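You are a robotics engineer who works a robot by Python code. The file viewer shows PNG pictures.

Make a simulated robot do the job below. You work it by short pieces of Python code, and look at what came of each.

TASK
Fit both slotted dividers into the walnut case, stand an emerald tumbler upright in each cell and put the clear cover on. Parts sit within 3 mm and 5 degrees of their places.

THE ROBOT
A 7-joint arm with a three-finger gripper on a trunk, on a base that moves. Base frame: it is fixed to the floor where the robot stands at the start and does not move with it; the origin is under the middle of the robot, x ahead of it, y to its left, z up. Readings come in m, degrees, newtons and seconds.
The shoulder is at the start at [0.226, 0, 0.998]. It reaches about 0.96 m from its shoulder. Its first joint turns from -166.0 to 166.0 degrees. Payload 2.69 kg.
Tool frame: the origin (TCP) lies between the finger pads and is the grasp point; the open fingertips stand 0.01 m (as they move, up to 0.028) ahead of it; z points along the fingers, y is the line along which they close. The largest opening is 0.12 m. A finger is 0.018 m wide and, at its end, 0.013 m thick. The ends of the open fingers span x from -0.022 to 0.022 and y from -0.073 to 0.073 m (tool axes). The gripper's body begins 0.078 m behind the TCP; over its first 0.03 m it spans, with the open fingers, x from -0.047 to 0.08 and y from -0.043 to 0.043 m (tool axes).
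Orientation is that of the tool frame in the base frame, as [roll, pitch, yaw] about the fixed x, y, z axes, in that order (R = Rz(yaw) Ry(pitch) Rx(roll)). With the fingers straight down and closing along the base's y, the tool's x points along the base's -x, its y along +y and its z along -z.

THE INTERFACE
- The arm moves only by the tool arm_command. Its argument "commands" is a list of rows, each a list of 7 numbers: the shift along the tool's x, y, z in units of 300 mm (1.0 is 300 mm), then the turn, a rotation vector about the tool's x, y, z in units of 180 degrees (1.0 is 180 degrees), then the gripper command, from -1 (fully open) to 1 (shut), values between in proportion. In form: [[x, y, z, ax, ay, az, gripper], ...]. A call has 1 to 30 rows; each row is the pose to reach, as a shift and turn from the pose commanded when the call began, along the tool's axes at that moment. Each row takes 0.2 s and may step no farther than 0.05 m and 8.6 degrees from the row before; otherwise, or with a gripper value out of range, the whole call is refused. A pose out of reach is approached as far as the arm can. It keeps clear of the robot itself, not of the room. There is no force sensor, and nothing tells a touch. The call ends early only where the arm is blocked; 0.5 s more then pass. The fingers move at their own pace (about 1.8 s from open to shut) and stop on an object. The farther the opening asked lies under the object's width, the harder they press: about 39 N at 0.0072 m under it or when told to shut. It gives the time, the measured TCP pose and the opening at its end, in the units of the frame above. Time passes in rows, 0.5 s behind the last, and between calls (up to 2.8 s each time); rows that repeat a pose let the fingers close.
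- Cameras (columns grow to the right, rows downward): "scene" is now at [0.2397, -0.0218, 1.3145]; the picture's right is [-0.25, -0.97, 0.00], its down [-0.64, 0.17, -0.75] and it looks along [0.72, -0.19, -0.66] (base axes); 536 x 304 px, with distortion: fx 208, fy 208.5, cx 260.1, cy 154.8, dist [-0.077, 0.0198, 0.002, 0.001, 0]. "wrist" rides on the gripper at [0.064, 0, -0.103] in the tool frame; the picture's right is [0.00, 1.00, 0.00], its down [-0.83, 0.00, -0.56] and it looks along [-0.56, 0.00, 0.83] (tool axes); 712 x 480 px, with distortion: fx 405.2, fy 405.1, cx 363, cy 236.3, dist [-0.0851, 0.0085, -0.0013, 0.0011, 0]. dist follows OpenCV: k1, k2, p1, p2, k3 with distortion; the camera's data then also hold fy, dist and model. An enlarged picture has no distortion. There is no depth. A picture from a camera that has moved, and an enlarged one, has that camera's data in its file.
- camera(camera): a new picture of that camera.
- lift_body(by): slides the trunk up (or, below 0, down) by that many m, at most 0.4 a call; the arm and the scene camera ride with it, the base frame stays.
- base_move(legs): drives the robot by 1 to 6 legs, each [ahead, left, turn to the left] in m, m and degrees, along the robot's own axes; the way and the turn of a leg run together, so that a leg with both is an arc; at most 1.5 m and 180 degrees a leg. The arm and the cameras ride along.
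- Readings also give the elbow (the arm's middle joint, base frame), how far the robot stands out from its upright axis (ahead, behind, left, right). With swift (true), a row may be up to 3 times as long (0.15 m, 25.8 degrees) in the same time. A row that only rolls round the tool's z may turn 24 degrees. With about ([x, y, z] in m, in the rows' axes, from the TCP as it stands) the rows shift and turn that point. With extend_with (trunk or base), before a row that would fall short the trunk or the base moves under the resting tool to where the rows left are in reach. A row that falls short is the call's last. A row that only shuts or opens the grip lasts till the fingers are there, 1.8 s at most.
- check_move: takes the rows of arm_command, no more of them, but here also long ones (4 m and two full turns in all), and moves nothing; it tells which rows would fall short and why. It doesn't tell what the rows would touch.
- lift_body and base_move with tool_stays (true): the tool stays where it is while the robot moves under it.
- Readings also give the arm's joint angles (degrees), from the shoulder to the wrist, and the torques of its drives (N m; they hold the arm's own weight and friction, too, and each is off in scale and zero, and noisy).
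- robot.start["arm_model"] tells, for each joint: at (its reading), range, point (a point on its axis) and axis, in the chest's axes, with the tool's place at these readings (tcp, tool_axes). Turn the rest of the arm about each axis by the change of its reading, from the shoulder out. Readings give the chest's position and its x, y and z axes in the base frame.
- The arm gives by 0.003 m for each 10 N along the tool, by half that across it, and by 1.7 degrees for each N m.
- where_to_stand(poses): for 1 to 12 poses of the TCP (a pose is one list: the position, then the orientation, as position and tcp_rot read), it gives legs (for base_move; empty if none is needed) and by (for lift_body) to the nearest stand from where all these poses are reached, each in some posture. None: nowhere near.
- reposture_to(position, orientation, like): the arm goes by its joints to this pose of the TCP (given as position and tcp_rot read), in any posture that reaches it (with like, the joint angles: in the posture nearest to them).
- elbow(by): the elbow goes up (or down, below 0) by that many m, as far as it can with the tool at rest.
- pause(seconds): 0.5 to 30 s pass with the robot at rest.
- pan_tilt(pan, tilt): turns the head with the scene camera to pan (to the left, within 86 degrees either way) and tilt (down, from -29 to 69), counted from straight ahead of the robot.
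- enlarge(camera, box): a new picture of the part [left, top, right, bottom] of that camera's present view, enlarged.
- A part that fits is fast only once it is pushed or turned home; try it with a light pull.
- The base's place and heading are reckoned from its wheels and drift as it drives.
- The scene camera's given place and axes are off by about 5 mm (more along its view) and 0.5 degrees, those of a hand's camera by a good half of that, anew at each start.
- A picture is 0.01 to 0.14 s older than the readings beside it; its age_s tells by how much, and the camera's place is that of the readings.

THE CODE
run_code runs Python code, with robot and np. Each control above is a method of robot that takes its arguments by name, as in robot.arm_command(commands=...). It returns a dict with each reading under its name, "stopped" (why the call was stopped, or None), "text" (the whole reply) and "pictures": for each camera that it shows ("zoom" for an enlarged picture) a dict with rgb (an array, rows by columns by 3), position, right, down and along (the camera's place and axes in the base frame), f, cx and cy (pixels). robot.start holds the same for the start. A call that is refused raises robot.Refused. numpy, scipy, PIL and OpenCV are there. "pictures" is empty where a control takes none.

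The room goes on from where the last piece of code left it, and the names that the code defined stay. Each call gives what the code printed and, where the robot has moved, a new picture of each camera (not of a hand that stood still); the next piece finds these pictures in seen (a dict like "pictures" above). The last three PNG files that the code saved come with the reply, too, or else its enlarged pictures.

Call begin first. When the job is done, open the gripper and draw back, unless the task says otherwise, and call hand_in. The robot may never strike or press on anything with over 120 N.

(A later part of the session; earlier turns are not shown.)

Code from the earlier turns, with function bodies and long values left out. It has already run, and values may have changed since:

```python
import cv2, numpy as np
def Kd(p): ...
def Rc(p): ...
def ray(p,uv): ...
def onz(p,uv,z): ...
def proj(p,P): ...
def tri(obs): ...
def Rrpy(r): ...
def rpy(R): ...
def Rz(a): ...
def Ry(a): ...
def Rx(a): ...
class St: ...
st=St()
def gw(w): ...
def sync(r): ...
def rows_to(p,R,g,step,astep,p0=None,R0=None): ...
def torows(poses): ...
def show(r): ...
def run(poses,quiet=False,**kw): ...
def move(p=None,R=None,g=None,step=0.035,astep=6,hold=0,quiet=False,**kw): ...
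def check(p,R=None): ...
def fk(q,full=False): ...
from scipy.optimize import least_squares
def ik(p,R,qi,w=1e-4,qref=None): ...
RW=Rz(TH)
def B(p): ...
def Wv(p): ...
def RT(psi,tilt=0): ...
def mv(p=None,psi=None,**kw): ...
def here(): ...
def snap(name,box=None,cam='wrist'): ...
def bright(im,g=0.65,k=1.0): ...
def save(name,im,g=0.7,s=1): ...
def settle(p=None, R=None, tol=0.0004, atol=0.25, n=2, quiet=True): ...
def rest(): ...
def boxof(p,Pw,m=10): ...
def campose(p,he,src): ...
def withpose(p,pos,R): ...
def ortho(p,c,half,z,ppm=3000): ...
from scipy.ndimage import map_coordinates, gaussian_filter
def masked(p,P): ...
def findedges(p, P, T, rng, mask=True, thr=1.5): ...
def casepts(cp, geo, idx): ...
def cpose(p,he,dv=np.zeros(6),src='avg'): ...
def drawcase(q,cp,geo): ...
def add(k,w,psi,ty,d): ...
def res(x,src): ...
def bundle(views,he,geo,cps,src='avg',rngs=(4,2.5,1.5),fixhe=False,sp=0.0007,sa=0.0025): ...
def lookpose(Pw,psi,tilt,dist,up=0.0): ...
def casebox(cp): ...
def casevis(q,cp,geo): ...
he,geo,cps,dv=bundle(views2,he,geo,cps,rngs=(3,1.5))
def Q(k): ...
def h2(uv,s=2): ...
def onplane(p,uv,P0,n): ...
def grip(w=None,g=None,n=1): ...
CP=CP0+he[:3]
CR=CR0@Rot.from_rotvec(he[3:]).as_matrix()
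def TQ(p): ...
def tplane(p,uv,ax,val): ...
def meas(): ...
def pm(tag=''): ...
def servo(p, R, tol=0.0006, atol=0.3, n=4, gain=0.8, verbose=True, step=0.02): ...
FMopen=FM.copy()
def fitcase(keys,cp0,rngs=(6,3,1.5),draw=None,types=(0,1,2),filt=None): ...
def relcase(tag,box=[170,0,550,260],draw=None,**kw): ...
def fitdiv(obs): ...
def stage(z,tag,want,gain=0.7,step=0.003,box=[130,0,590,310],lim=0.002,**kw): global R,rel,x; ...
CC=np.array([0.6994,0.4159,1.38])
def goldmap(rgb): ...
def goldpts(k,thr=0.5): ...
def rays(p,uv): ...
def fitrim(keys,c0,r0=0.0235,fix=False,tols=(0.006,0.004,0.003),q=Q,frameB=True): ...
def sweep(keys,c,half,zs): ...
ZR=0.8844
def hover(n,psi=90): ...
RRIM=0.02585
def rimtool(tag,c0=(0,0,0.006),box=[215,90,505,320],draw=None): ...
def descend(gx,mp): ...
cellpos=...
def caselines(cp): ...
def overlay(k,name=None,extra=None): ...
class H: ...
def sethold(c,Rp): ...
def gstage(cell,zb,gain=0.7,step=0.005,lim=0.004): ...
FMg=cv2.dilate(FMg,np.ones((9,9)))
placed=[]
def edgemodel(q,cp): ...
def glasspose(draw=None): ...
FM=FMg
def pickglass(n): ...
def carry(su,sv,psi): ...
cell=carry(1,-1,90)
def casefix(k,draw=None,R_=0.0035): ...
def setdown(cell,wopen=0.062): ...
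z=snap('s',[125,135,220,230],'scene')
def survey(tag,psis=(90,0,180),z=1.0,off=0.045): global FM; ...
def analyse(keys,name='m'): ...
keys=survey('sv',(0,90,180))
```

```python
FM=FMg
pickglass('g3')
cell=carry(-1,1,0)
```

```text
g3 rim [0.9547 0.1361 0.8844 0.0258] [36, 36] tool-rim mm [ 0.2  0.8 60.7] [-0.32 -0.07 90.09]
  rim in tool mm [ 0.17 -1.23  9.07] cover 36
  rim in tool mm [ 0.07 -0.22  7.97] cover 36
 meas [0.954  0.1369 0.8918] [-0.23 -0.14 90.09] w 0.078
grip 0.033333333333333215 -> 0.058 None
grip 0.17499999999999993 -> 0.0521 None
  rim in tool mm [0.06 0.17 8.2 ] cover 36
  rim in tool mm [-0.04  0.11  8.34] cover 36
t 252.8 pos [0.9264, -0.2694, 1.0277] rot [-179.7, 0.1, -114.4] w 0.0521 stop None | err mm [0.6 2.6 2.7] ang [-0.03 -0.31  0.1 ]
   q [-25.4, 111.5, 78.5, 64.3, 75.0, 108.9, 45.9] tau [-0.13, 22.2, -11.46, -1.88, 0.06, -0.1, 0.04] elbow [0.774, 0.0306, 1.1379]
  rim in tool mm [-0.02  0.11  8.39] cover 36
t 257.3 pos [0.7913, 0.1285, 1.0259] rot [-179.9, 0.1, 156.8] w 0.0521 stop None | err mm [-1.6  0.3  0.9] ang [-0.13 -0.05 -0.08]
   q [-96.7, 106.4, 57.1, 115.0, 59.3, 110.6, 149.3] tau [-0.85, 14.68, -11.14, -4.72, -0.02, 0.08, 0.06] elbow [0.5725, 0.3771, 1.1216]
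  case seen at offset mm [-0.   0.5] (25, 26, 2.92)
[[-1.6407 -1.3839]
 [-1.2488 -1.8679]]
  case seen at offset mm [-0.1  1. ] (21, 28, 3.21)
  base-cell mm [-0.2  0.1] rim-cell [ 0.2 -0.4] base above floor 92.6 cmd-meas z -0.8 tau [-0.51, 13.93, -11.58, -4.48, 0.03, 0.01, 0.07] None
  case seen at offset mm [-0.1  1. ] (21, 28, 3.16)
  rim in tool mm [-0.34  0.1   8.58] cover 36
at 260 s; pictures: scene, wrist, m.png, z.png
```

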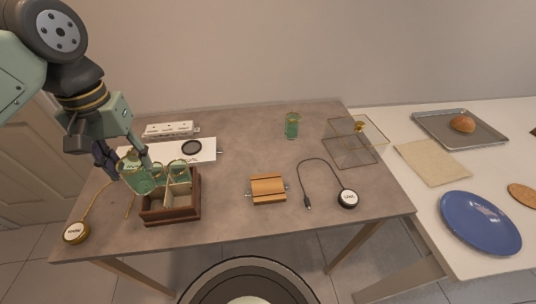

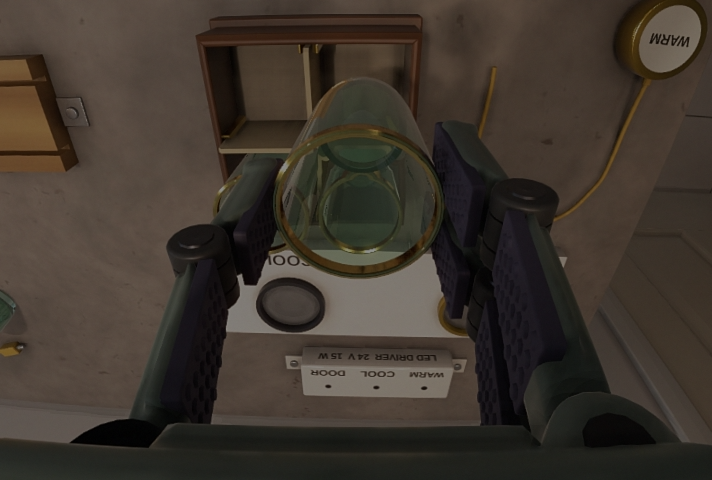

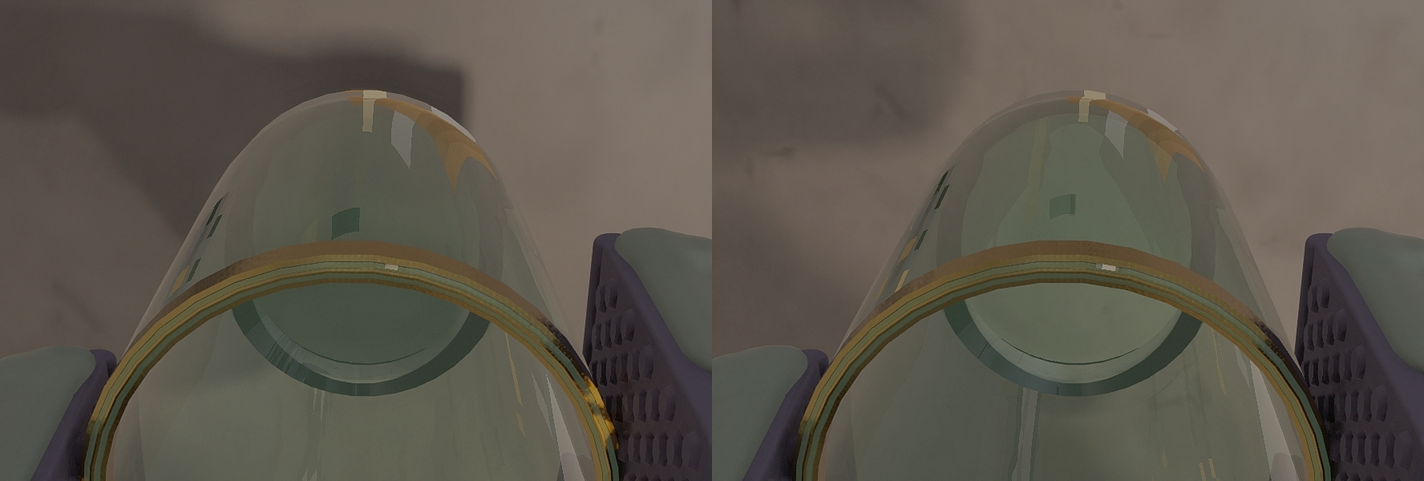

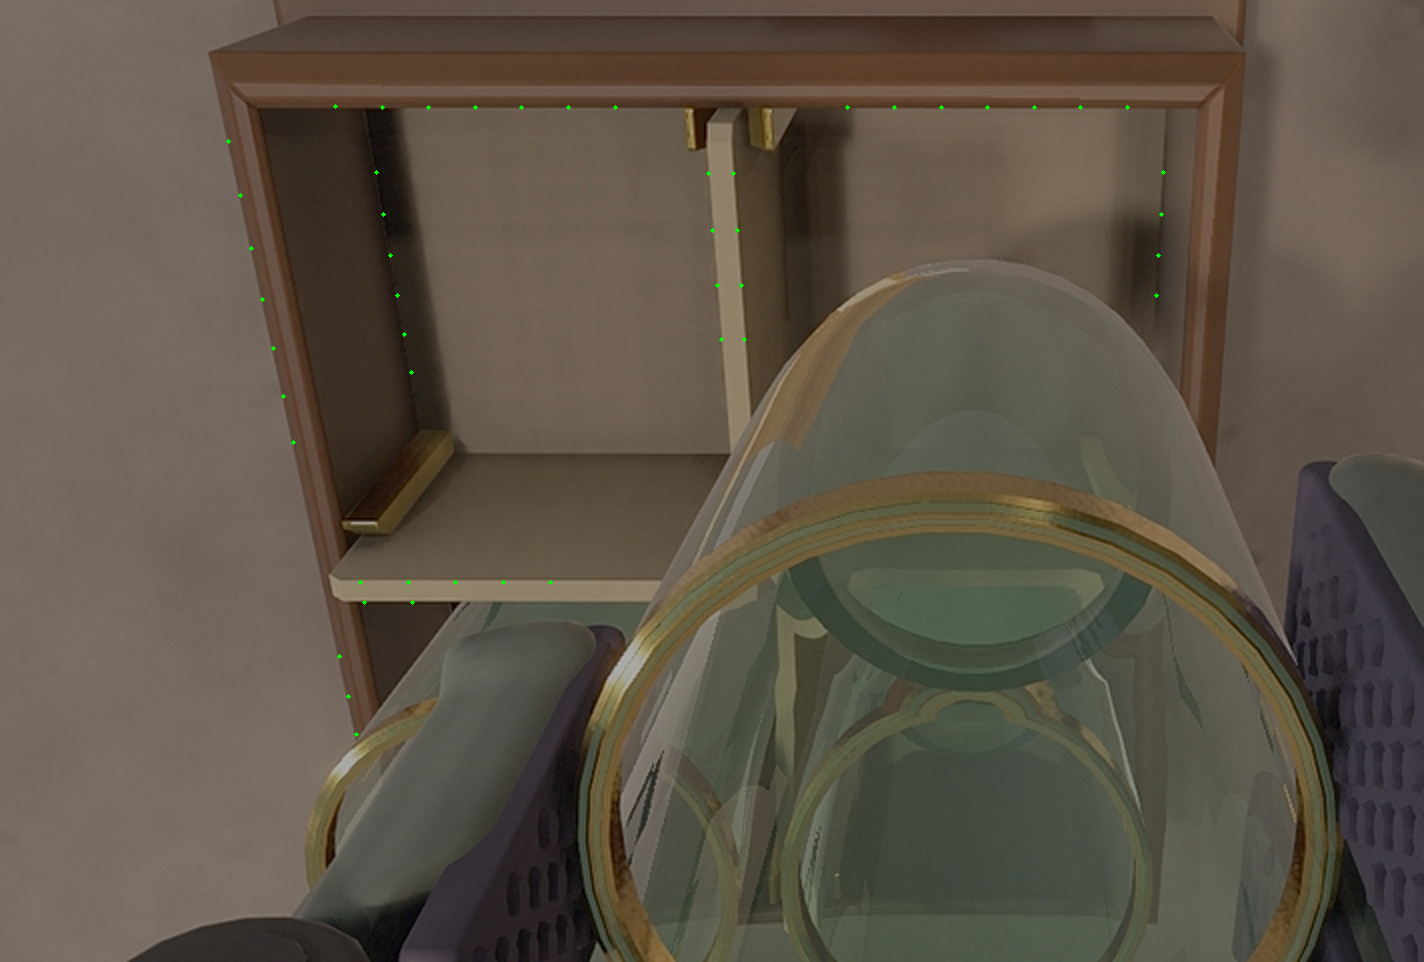

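```python
gstage(cell,0.884);gstage(cell,0.860,lim=0.002);gstage(cell,0.832,lim=0.0015)
b,t=H.last
if np.abs((b-cell)[:2]).max()<0.002 and abs(b[2]-0.832)<0.003:
    setdown(cell)
    move(st.p+[0,0,0.035],step=0.007,quiet=True);move(np.r_[st.p[:2],1.0],step=0.02)
    placed.append(cell)
z=snap('s',[125,135,220,230],'scene');save('zs',z['rgb'],1,2)
```

```text
case seen at offset mm [-0.9  0.8] (18, 24, 3.85)
  base-cell mm [0.4 0.2] rim-cell [ 0.8 -0.4] base above floor 61.3 cmd-meas z -1.5 tau [-0.3, 14.29, -11.68, -4.77, 0.0, 0.01, 0.09] None
  case seen at offset mm [-0.5  0.8] (19, 25, 3.38)
  base-cell mm [0.7 1.1] rim-cell [1.1 0.5] base above floor 35.2 cmd-meas z -0.4 tau [-0.42, 14.09, -12.26, -4.21, 0.05, 0.0, 0.08] None
  case seen at offset mm [-1.1  0.3] (10, 20, 3.46)
  base-cell mm [-1.1  0.1] rim-cell [-0.8 -0.4] base above floor 8.1 cmd-meas z -0.2 tau [-0.47, 14.14, -12.1, -3.82, -0.02, 0.01, 0.07] None
  case seen at offset mm [0.3 0.4] (9, 20, 3.66)
  base-cell mm [-0.4  1. ] rim-cell [0.  0.5] base above floor -0.3 cmd-meas z -0.5 tau [-0.7, 14.77, -12.55, -3.67, 0.03, 0.01, 0.06] None
  rim in tool mm [-0.43  0.12  8.62] cover 36
grip -0.03333333333333344 -> 0.0624 None
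  rim in tool mm [-0.23  1.23 10.09] cover 36
  moved on release mm [0.2 1.1 1.5]
  case seen at offset mm [0.3 0.4] (9, 20, 3.61)
  rim-cell [  0.2   1.6 905.8]
t 272.2 pos [0.7951, 0.1267, 1.0012] rot [180.0, -0.2, 156.9] w 0.0624 stop None | err mm [ 1.1 -2.2  1.2] ang [0.08 0.18 0.02]
   q [-98.8, 108.0, 61.5, 117.3, 59.9, 105.3, 150.9] tau [-0.84, 13.47, -10.48, -4.02, 0.12, -0.11, 0.05] elbow [0.5608, 0.3806, 1.1254]
at 272 s; pictures: scene, wrist, z.png, zs.png
```

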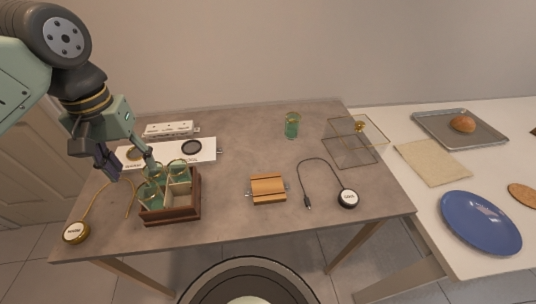

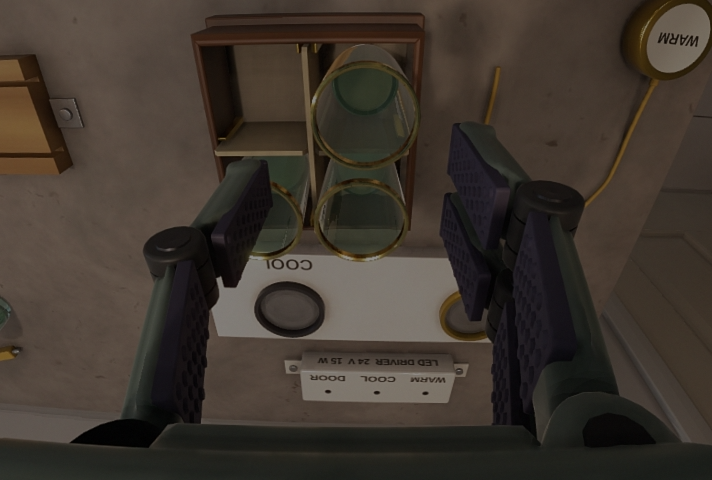

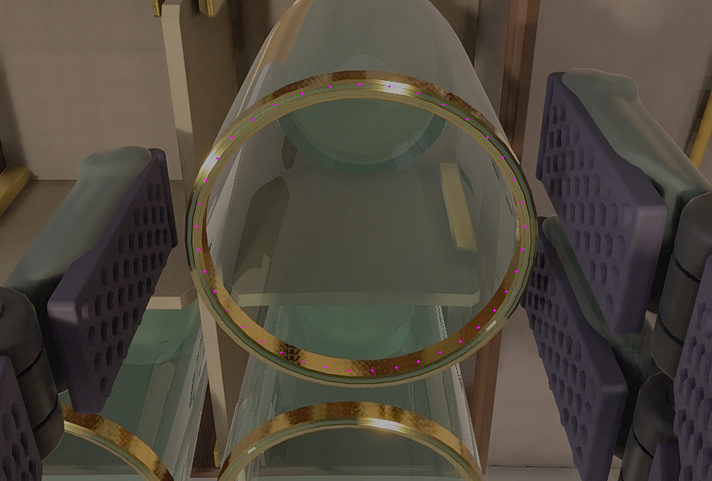

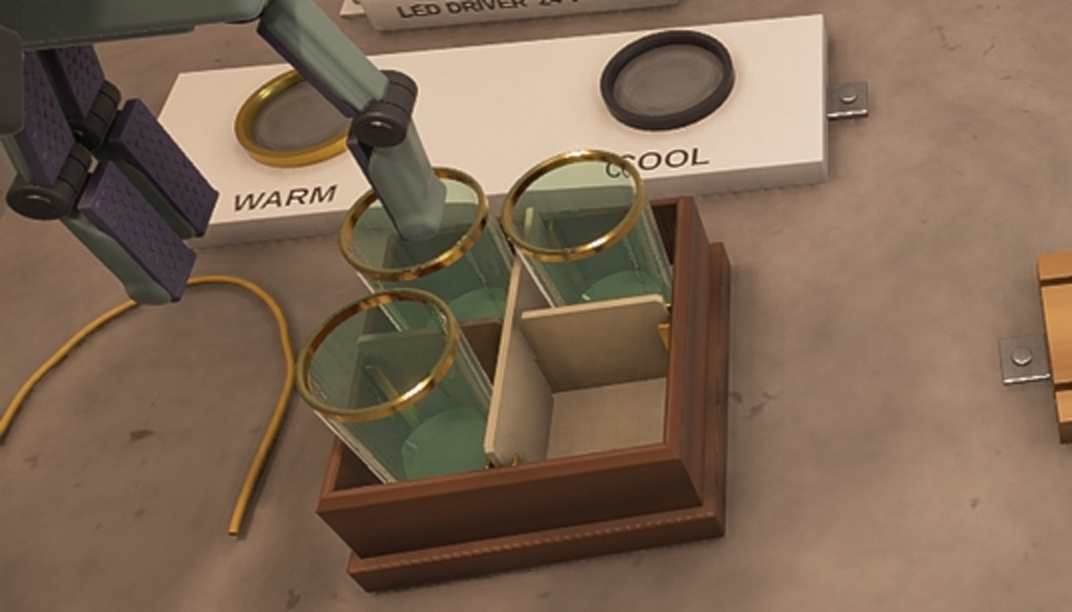

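```python
keys=survey('sw',(0,90,180));out,D=analyse(keys)
```

```text
grip -1 -> 0.1201 None
sw0 case offset [-0.9 -0.   0. ] (30, 60, 2.62)
sw90 case offset [ 0.1 -0.4  0. ] (59, 30, 2.8)
sw180 case offset [0.5 0.1 0. ] (28, 57, 2.58)
cell [1. 1.] off mm [ 0.16 -0.24] z,r [0.9068 0.026 ] [36, 36, 36] [[0.2, -0.4], [-0.2, -0.0], [0.5, -0.3]]
cell [ 1. -1.] off mm [-0.48 -0.25] z,r [0.9066 0.0258] [36, 36, 36] [[-0.3, -0.2], [-0.6, -0.6], [-0.6, 0.0]]
cell [-1.  1.] off mm [-0.08  1.83] z,r [0.907  0.0259] [36, 36, 36] [[-0.1, 1.7], [-0.1, 1.8], [-0.1, 2.0]]
at 281 s; pictures: scene, wrist, m.png
```

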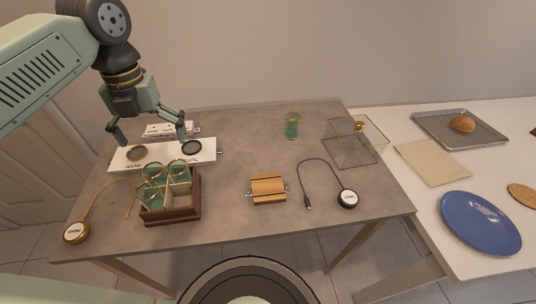

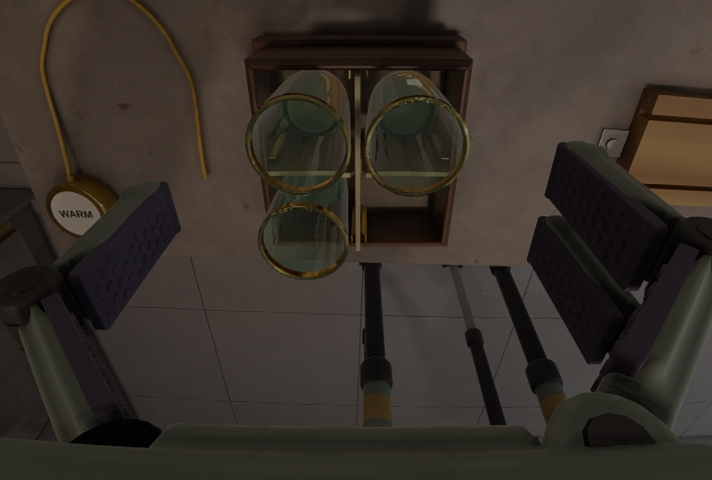

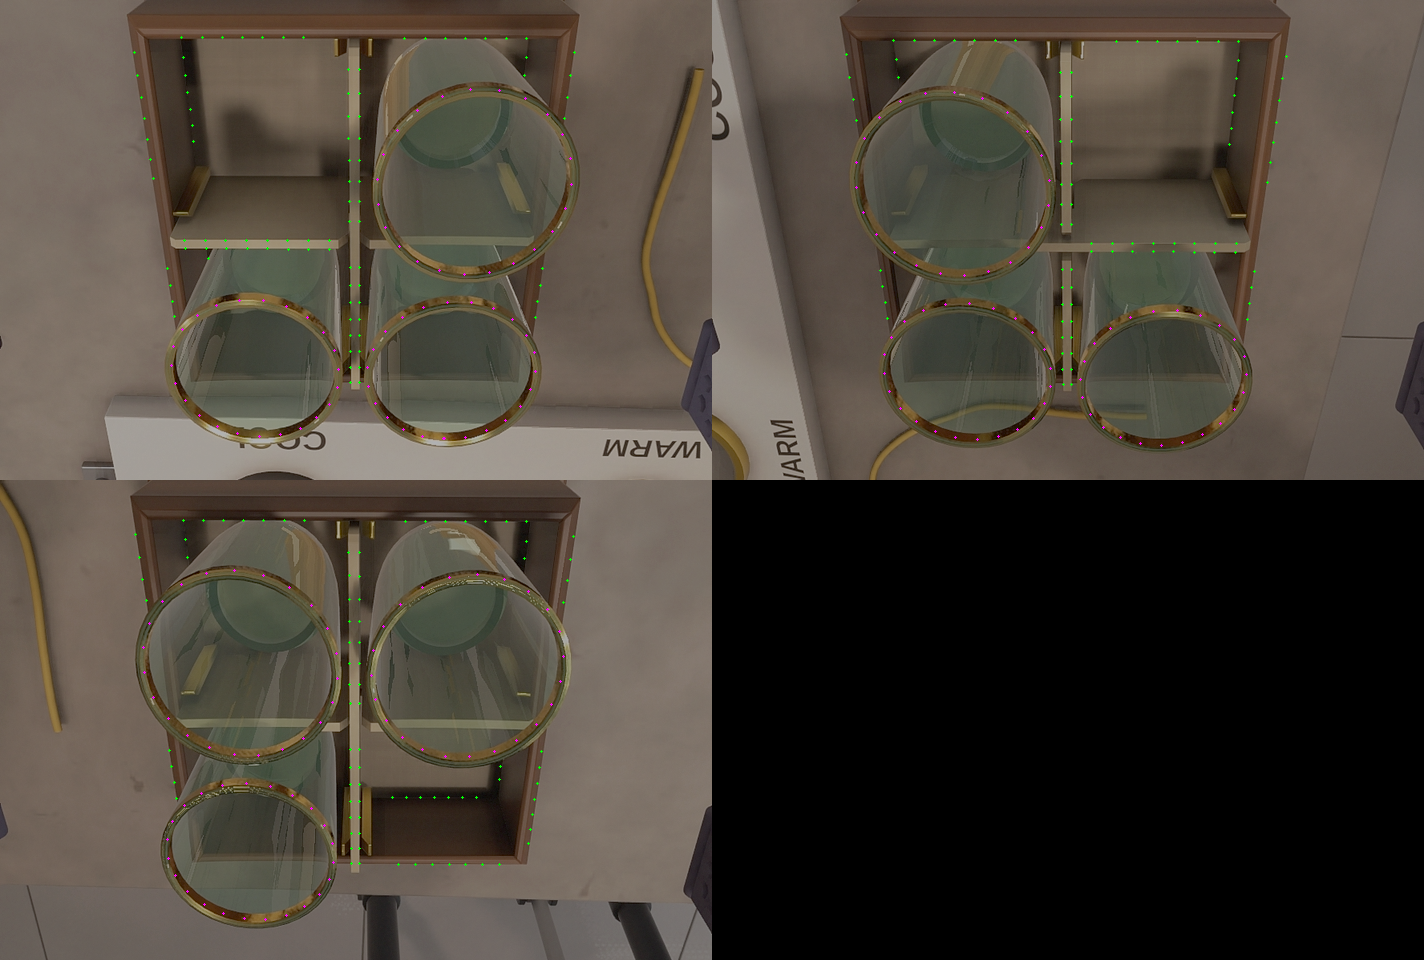

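```python
FM=FMg;placed.pop();cell=cellpos(-1,1);g3=out[2]
mv([g3[0],g3[1],0.99],CC[2],g=gw(0.07),astep=8,quiet=True);mv([g3[0],g3[1],0.95],step=0.015,quiet=True);st.last=robot.pause(seconds=0.5)
mp,mR=pm();d=np.r_[g3[:2],0.913]-Wv(mp);print(d)
move(st.p+B(d*[1,1,0.1]),quiet=True);move(st.p+B(d*[0,0,0.9]),step=0.007,quiet=True);st.last=robot.pause(seconds=0.5)
c=rimtool('r')
if np.abs(c[:2]).max()>0.001:
    move(st.p+st.R@np.r_[c[:2]*0.6,0],quiet=True);st.last=robot.pause(seconds=0.5);c=rimtool('r')
grip(0.058);r=grip(0.0495,n=3);st.last=robot.pause(seconds=0.5);c1=rimtool('r1');Rp=Rc(Q('r1z'))@CR.T;sethold(c1,Rp)
H.last=glasspose();print('on floor:',(np.array(H.last)-cell-[0,0,geo[3]])*1000);zfl=H.last[0][2]
move(st.p+[0,0,0.004],step=0.002,quiet=True);H.last=glasspose();print((np.array(H.last)-cell-[0,0,geo[3]])*1000)
gstage(cell,geo[3]+0.002,gain=0.8,step=0.001)
H.last=glasspose('z')
```

```text
meas [0.6665 0.4457 0.9511] [ 0.23 -0.05  1.48] w 0.0698
[ 0.0017  0.0017 -0.0381]
  rim in tool mm [ 0.52 -1.02  6.54] cover 36
  rim in tool mm [ 0.31 -0.03  6.67] cover 36
grip 0.033333333333333215 -> 0.0575 None
grip 0.17499999999999993 -> 0.0517 None
  rim in tool mm [ 0.06 -0.01  7.21] cover 36
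  case seen at offset mm [ 0.2 -0.5] (11, 21, 3.2)
on floor: [[ 0.3155  1.6883 -2.3098]
 [ 0.3172  1.6873 82.0902]]
  case seen at offset mm [ 0.4 -0. ] (12, 21, 2.84)
[[ 0.4577  1.2437  0.108 ]
 [ 0.4991  1.3434 84.5079]]
  case seen at offset mm [0.4 0.3] (12, 20, 3.18)
  base-cell mm [0.  0.7] rim-cell [0.1 0.9] base above floor 3.4 cmd-meas z -0.1 tau [-0.5, 14.36, -12.08, -3.41, 0.0, -0.04, 0.09] None
  case seen at offset mm [0.4 0.3] (12, 20, 3.16)
at 297 s; pictures: scene, wrist, z.png
```

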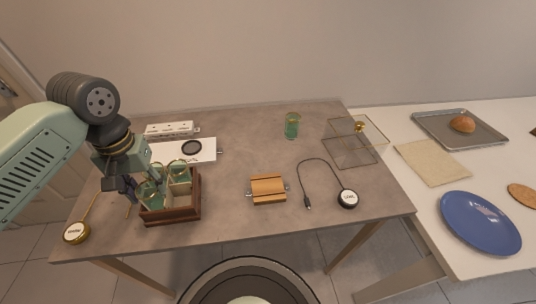

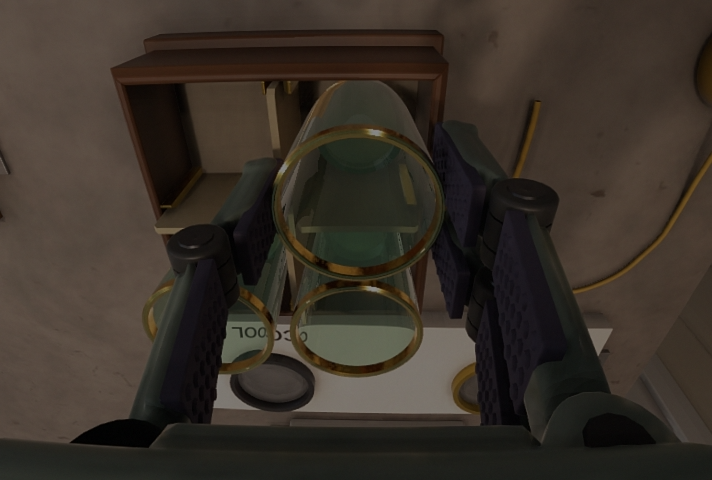

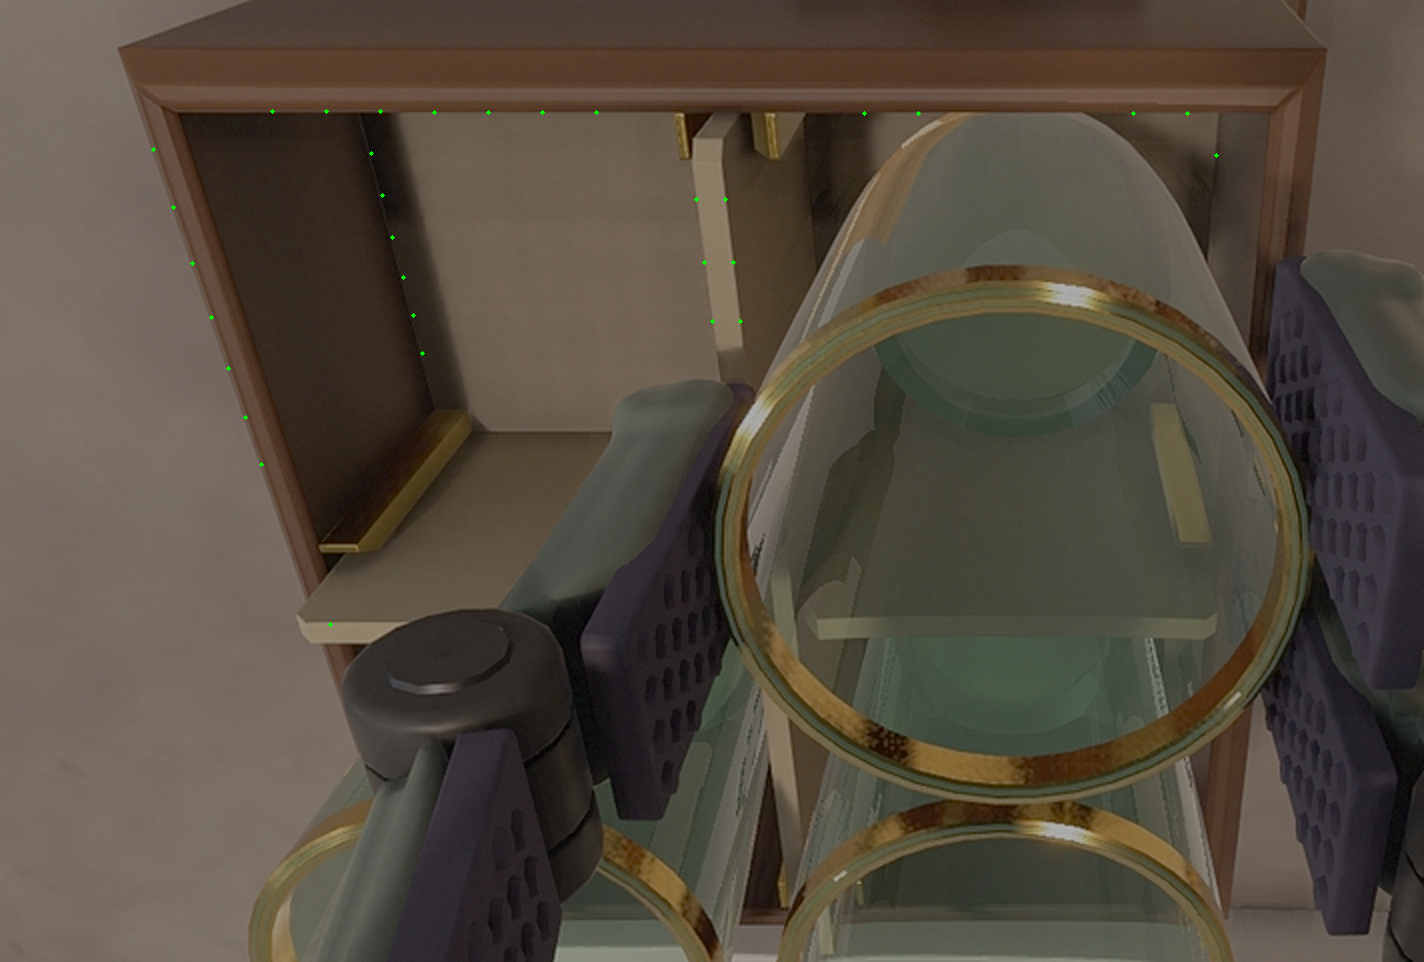

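```python
def setdown(cell,wopen=0.062,bias=np.zeros(3),zt=-0.0026):
    gstage(cell+bias,geo[3]+zt,step=0.0015,gain=0.8,lim=0.0012)
    if H.last[0][2]>geo[3]-0.0012:
        gstage(cell+bias,geo[3]+zt,step=0.001,gain=0.0)
    a=rimtool('r')
    grip(wopen,n=2);st.last=robot.pause(seconds=0.5);b=rimtool('r',draw='z');print('  moved on release mm',((b-a)*1000).round(1))
    H.rim=b;H.bot=b-H.up*(ZR-0.8);bb,t=glasspose();print('  rim-cell',((t-cell)*1000).round(1))
setdown(cell,bias=np.array([0,-0.0004,0]))
move(st.p+[0,0,0.035],step=0.007,quiet=True);move(np.r_[st.p[:2],1.0],step=0.02)
placed.append(cell)
keys=survey('sx',(0,90));out,D=analyse(keys)
```

```text
case seen at offset mm [-0.3 -0. ] (10, 21, 3.24)
  base-cell mm [0.4 0.7] rim-cell [0.4 0.9] base above floor -2.1 cmd-meas z -0.9 tau [-0.43, 14.57, -12.31, -3.51, 0.04, -0.01, 0.05] None
  rim in tool mm [0.04 0.01 7.08] cover 36
grip -0.03333333333333344 -> 0.0625 None
  rim in tool mm [ 0.22 -0.06  7.44] cover 36
  moved on release mm [ 0.2 -0.1  0.4]
  case seen at offset mm [-0.3 -0. ] (10, 21, 3.16)
  rim-cell [  0.2   0.4 905.5]
t 303.6 pos [0.7927, 0.1285, 1.0002] rot [179.9, 0.1, 157.0] w 0.0625 stop None | err mm [-1.4 -0.2  0.2] ang [ 0.05 -0.13  0.12]
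   q [-98.0, 105.5, 60.2, 118.0, 61.3, 107.4, 149.6] tau [-0.37, 13.53, -10.78, -4.0, 0.11, -0.02, 0.05] elbow [0.5617, 0.3809, 1.1114]
grip -1 -> 0.1195 None
sx0 case offset [-0.5 -0.2  0. ] (30, 59, 2.53)
sx90 case offset [-0.1 -0.   0. ] (59, 30, 2.73)
cell [1. 1.] off mm [-0.2  -0.43] z,r [0.9075 0.026 ] [36, 36] [[-0.3, -0.4], [-0.1, -0.4]]
cell [ 1. -1.] off mm [-0.33 -0.4 ] z,r [0.9065 0.0259] [36, 36] [[-0.2, -0.2], [-0.4, -0.5]]
cell [-1.  1.] off mm [-0.19  0.62] z,r [0.9073 0.0258] [36, 36] [[-0.4, 0.5], [0.0, 0.7]]
at 309 s; pictures: scene, wrist, z.png, m.png
```

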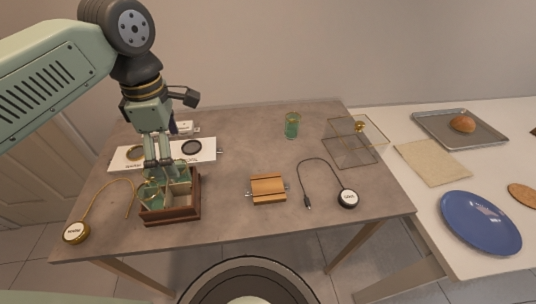

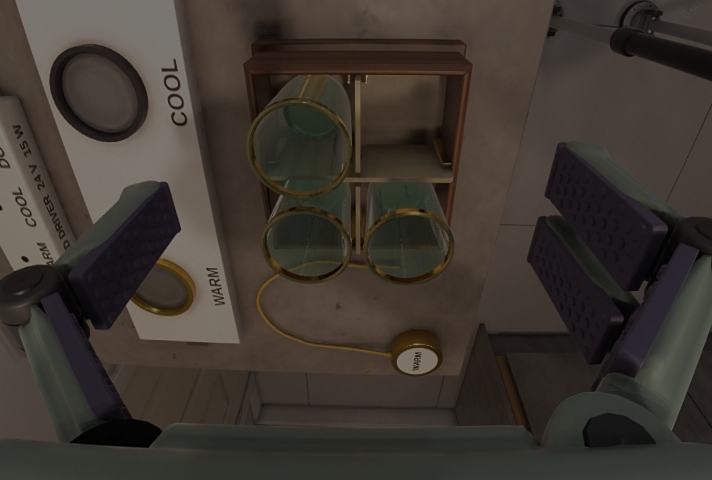

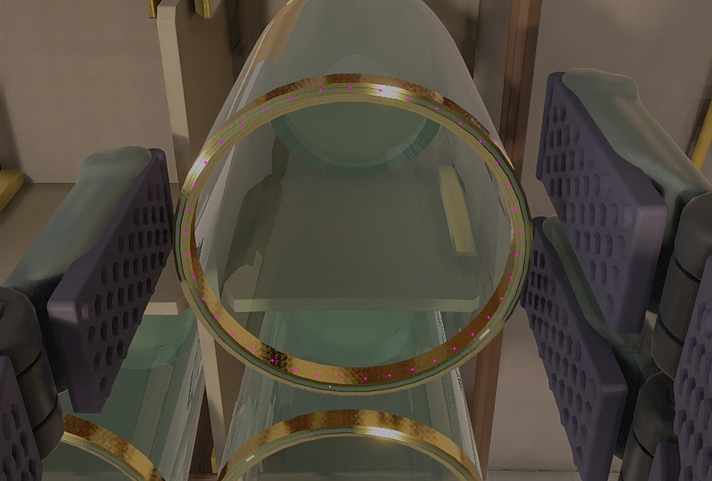

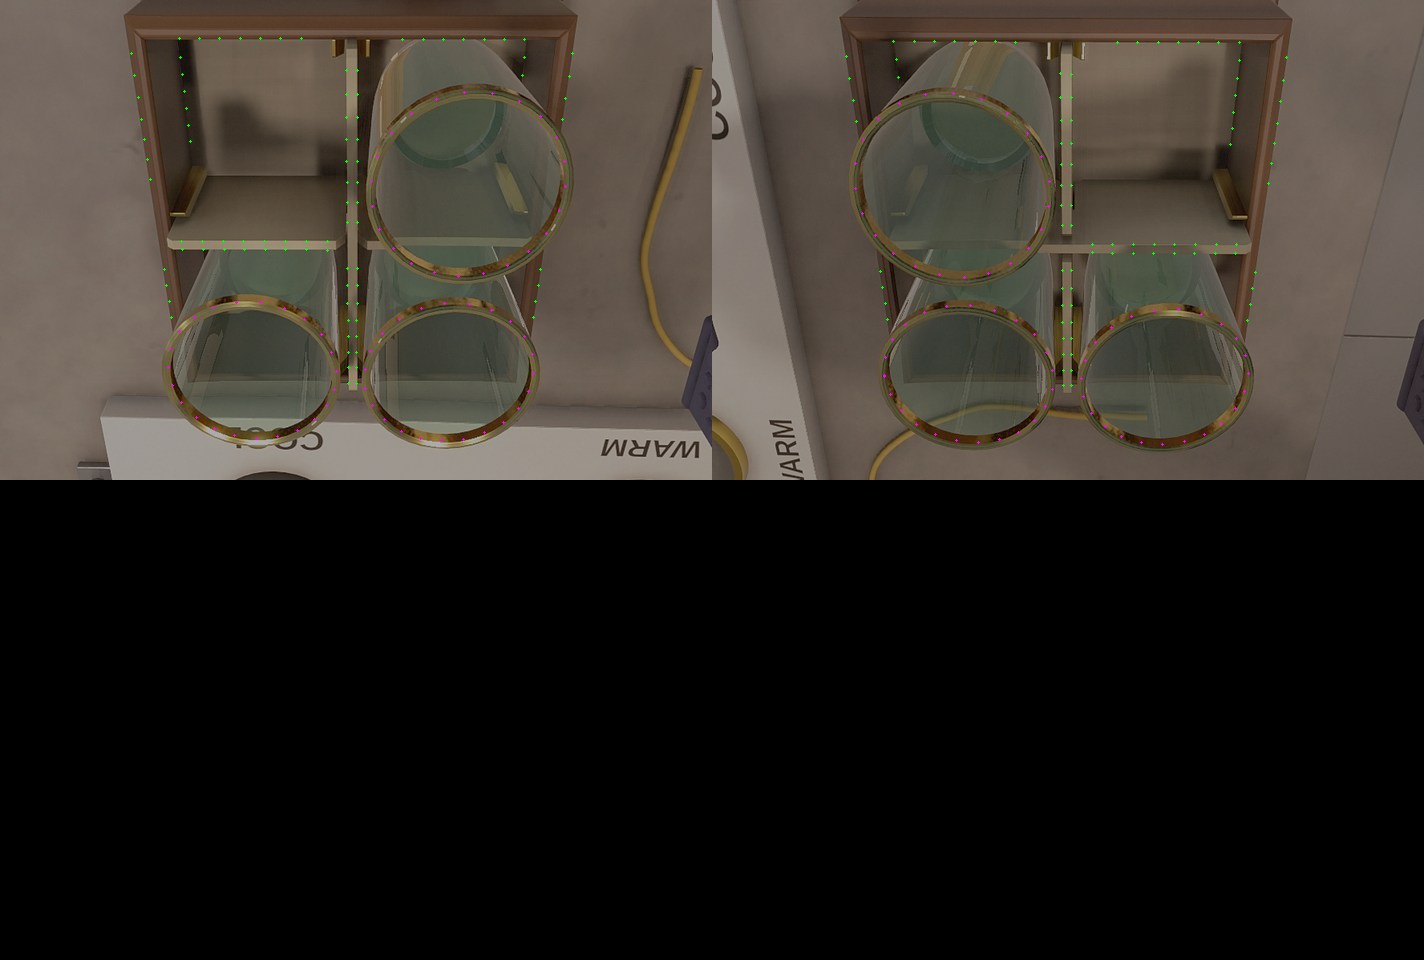

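```python
FM=FMg;GP=[o.copy() for o in out]
pickglass('g4')
cell=carry(-1,-1,135)
```

```text
g4 rim [0.9143 0.0334 0.8844 0.0257] [36, 36] tool-rim mm [-0.1  0.1 60.6] [-0.17 -0.3  90.13]
  rim in tool mm [-1.32 -0.03  8.21] cover 36
  rim in tool mm [ 0.15 -0.29  8.08] cover 36
 meas [0.9134 0.0347 0.8925] [-0.16 -0.39 90.19] w 0.0781
grip 0.033333333333333215 -> 0.0579 None
grip 0.17499999999999993 -> 0.052 None
  rim in tool mm [ 0.07 -0.13  8.29] cover 36
  rim in tool mm [ 0.14 -0.08  8.25] cover 36
t 323.0 pos [0.8447, -0.3482, 1.0249] rot [-179.8, 0.3, -114.5] w 0.052 stop None | err mm [-1.3 -0.8 -0.1] ang [ 0.19 -0.31 -0.  ]
   q [-17.3, 116.7, 85.3, 68.0, 66.7, 103.7, 34.8] tau [-0.64, 20.94, -11.41, -3.48, 0.13, -0.18, 0.05] elbow [0.7512, -0.014, 1.1616]
  rim in tool mm [ 0.11 -0.15  8.35] cover 36
t 327.6 pos [0.7678, 0.071, 1.0249] rot [179.9, -0.2, -67.9] w 0.052 stop None | err mm [-1.3 -1.4 -0.1] ang [-0.22  0.02  0.22]
   q [-93.0, 109.3, 56.1, 119.9, 55.0, 106.7, 4.7] tau [-0.04, 13.51, -10.57, -5.45, -0.03, 0.09, 0.13] elbow [0.5885, 0.3615, 1.1362]
  case seen at offset mm [-0.3 -2.9] (34, 10, 2.89)
[[-0.0454  0.2659]
 [-0.2719  0.887 ]]
  case seen at offset mm [-0.5 -2.8] (32, 10, 3.03)
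  base-cell mm [0.5 1.2] rim-cell [0.3 1.9] base above floor 93.4 cmd-meas z -0.1 tau [-0.31, 13.58, -11.16, -5.14, -0.04, -0.07, 0.07] None
  case seen at offset mm [-0.5 -2.8] (32, 10, 3.02)
  rim in tool mm [ 0.09 -0.21  8.87] cover 36
at 330 s; pictures: scene, wrist, m.png, z.png
```

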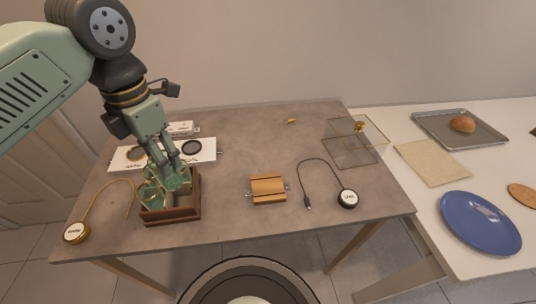

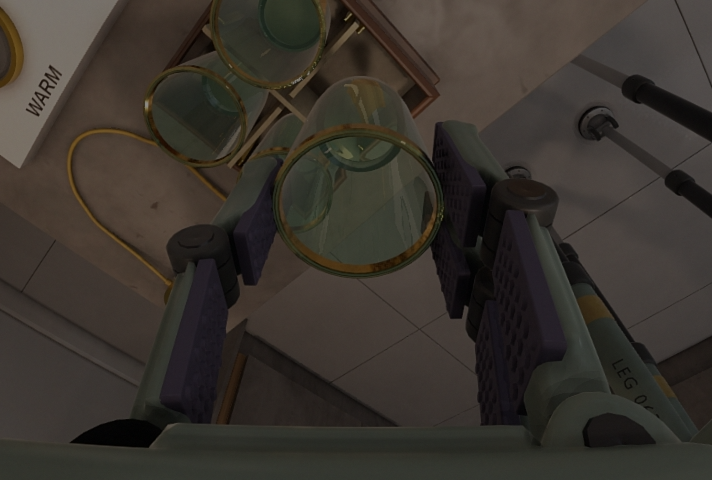

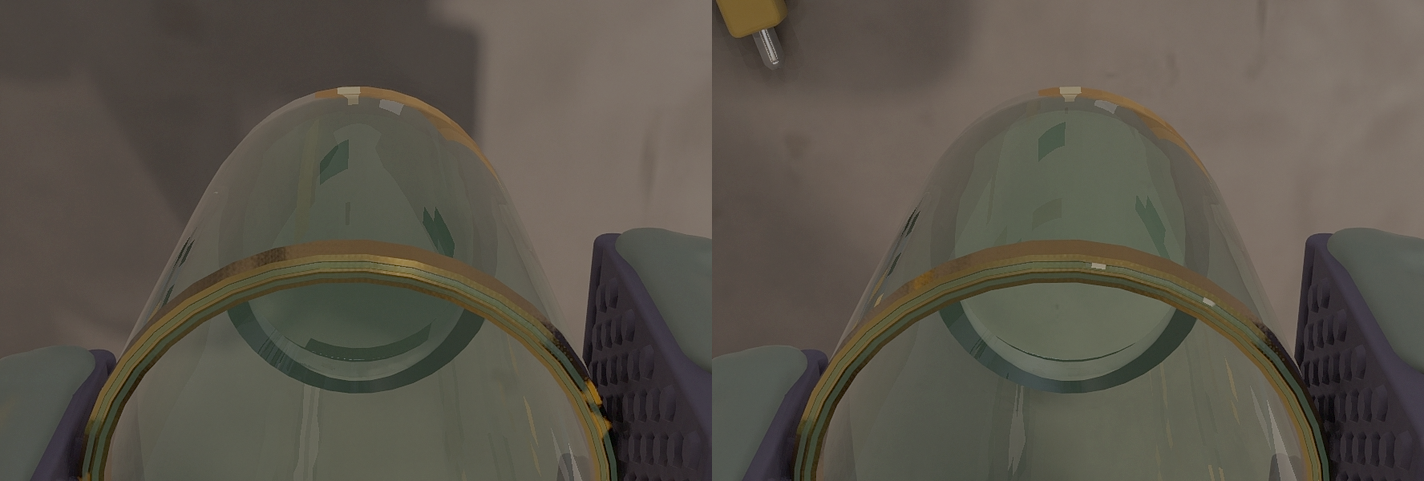

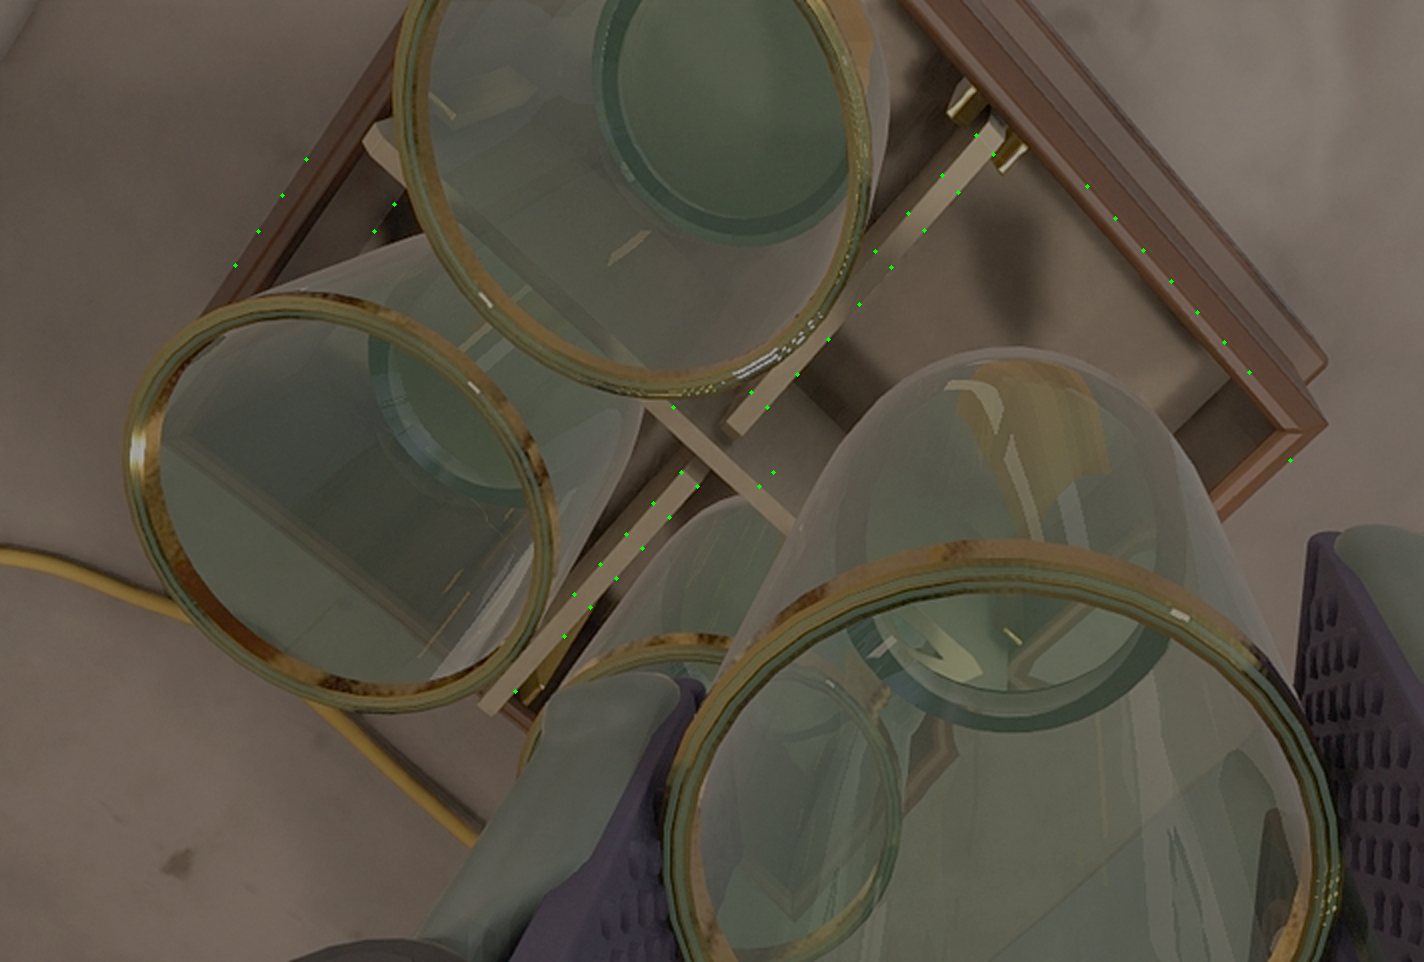

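```python
GK=[cellpos(1,1)+[0.0,-0.0003,0.907],cellpos(1,-1)+[-0.00045,-0.00025,0.907]]
def glasspose(draw=None):
    st.last=robot.pause(seconds=0.5);p=snap('_f');snap('o',boxof(cpose(p,he),[g+[a,b,0] for g in GK for a in(-.03,.03) for b in(-.03,.03)]+[np.r_[CC[:2],0]+Rz(CC[2])@[a,b,0.865] for a in(-.066,.066) for b in(-.066,.066)],4))
    q=Q('o');mR=Rc(q)@CR.T;mp=q['position']-mR@CP
    pts=goldpts('o');o,v=rays(q,pts);o=Wv(o);v=v@RW;P=o+v*((0.907-o[2])/v[:,2])[:,None];ok=~masked(q,P@RW.T);v=v[ok]
    x=np.zeros(3)
    def dist(x,v,g):
        P=o+v*((0.907+x[2]-o[2])/v[:,2])[:,None];d=P[:,:2]-g[:2]-x[:2];return np.hypot(*d.T)-RRIM,np.arctan2(d[:,1],d[:,0])
    for tol in(.004,.003,.003):
        S=[]
        for g in GK:
            d,a=dist(x,v,g);m=np.abs(d)<tol;b=((a[m]+np.pi)/(2*np.pi)*36).astype(int)%36;S.append((g,v[m],1/np.sqrt(np.bincount(b,minlength=36)[b]+10.),len(set(b))))
        x=least_squares(lambda x:np.r_[np.concatenate([dist(x,vv,g)[0]*w*1000 for g,vv,w,n in S]),x[2]*1000*2],x,x_scale=.001).x
    d2,inf=casefix('o',draw,R_=0.0016);print('  rims at offset mm',(x*1000).round(1),[s[3] for s in S],'edges',(d2[:2]*1000).round(1),inf)
    d=np.r_[x[:2],0]
    return Wv(mp+mR@H.bot)-d,Wv(mp+mR@H.rim)-d
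H.last=glasspose();print((np.array(H.last)-cell)[:,:2]*1000)
gstage(cell,0.884);gstage(cell,0.858,lim=0.002);H.last=glasspose('z')
z=snap('s',[125,135,220,230],'scene');save('zs',z['rgb'],1,2)
```

```text
rims at offset mm [-0.4 -0.3  0.2] [36, 25] edges [-0.5 -1.5] (32, 10, 3.33)
[[ 0.4578 -1.2653]
 [ 0.2525 -0.6351]]
  rims at offset mm [ 0.2 -0.2  0.4] [36, 26] edges [ 0.2 -1.6] (27, 10, 3.59)
  base-cell mm [ 0.2 -1.2] rim-cell [ 0.  -0.5] base above floor 62.4 cmd-meas z -2.7 tau [-0.37, 13.42, -11.18, -5.04, -0.02, -0.11, 0.08] None
  rims at offset mm [0.3 0.3 0.1] [36, 27] edges [ 0.5 -0.6] (17, 7, 3.36)
  base-cell mm [ 0.8 -0.2] rim-cell [0.5 0.4] base above floor 32.5 cmd-meas z -0.8 tau [-0.43, 13.75, -11.42, -4.55, -0.05, -0.07, 0.05] None
  rims at offset mm [0.3 0.3 0.3] [36, 27] edges [ 0.5 -0.6] (17, 7, 3.34)
at 336 s; pictures: scene, wrist, z.png, zs.png
```

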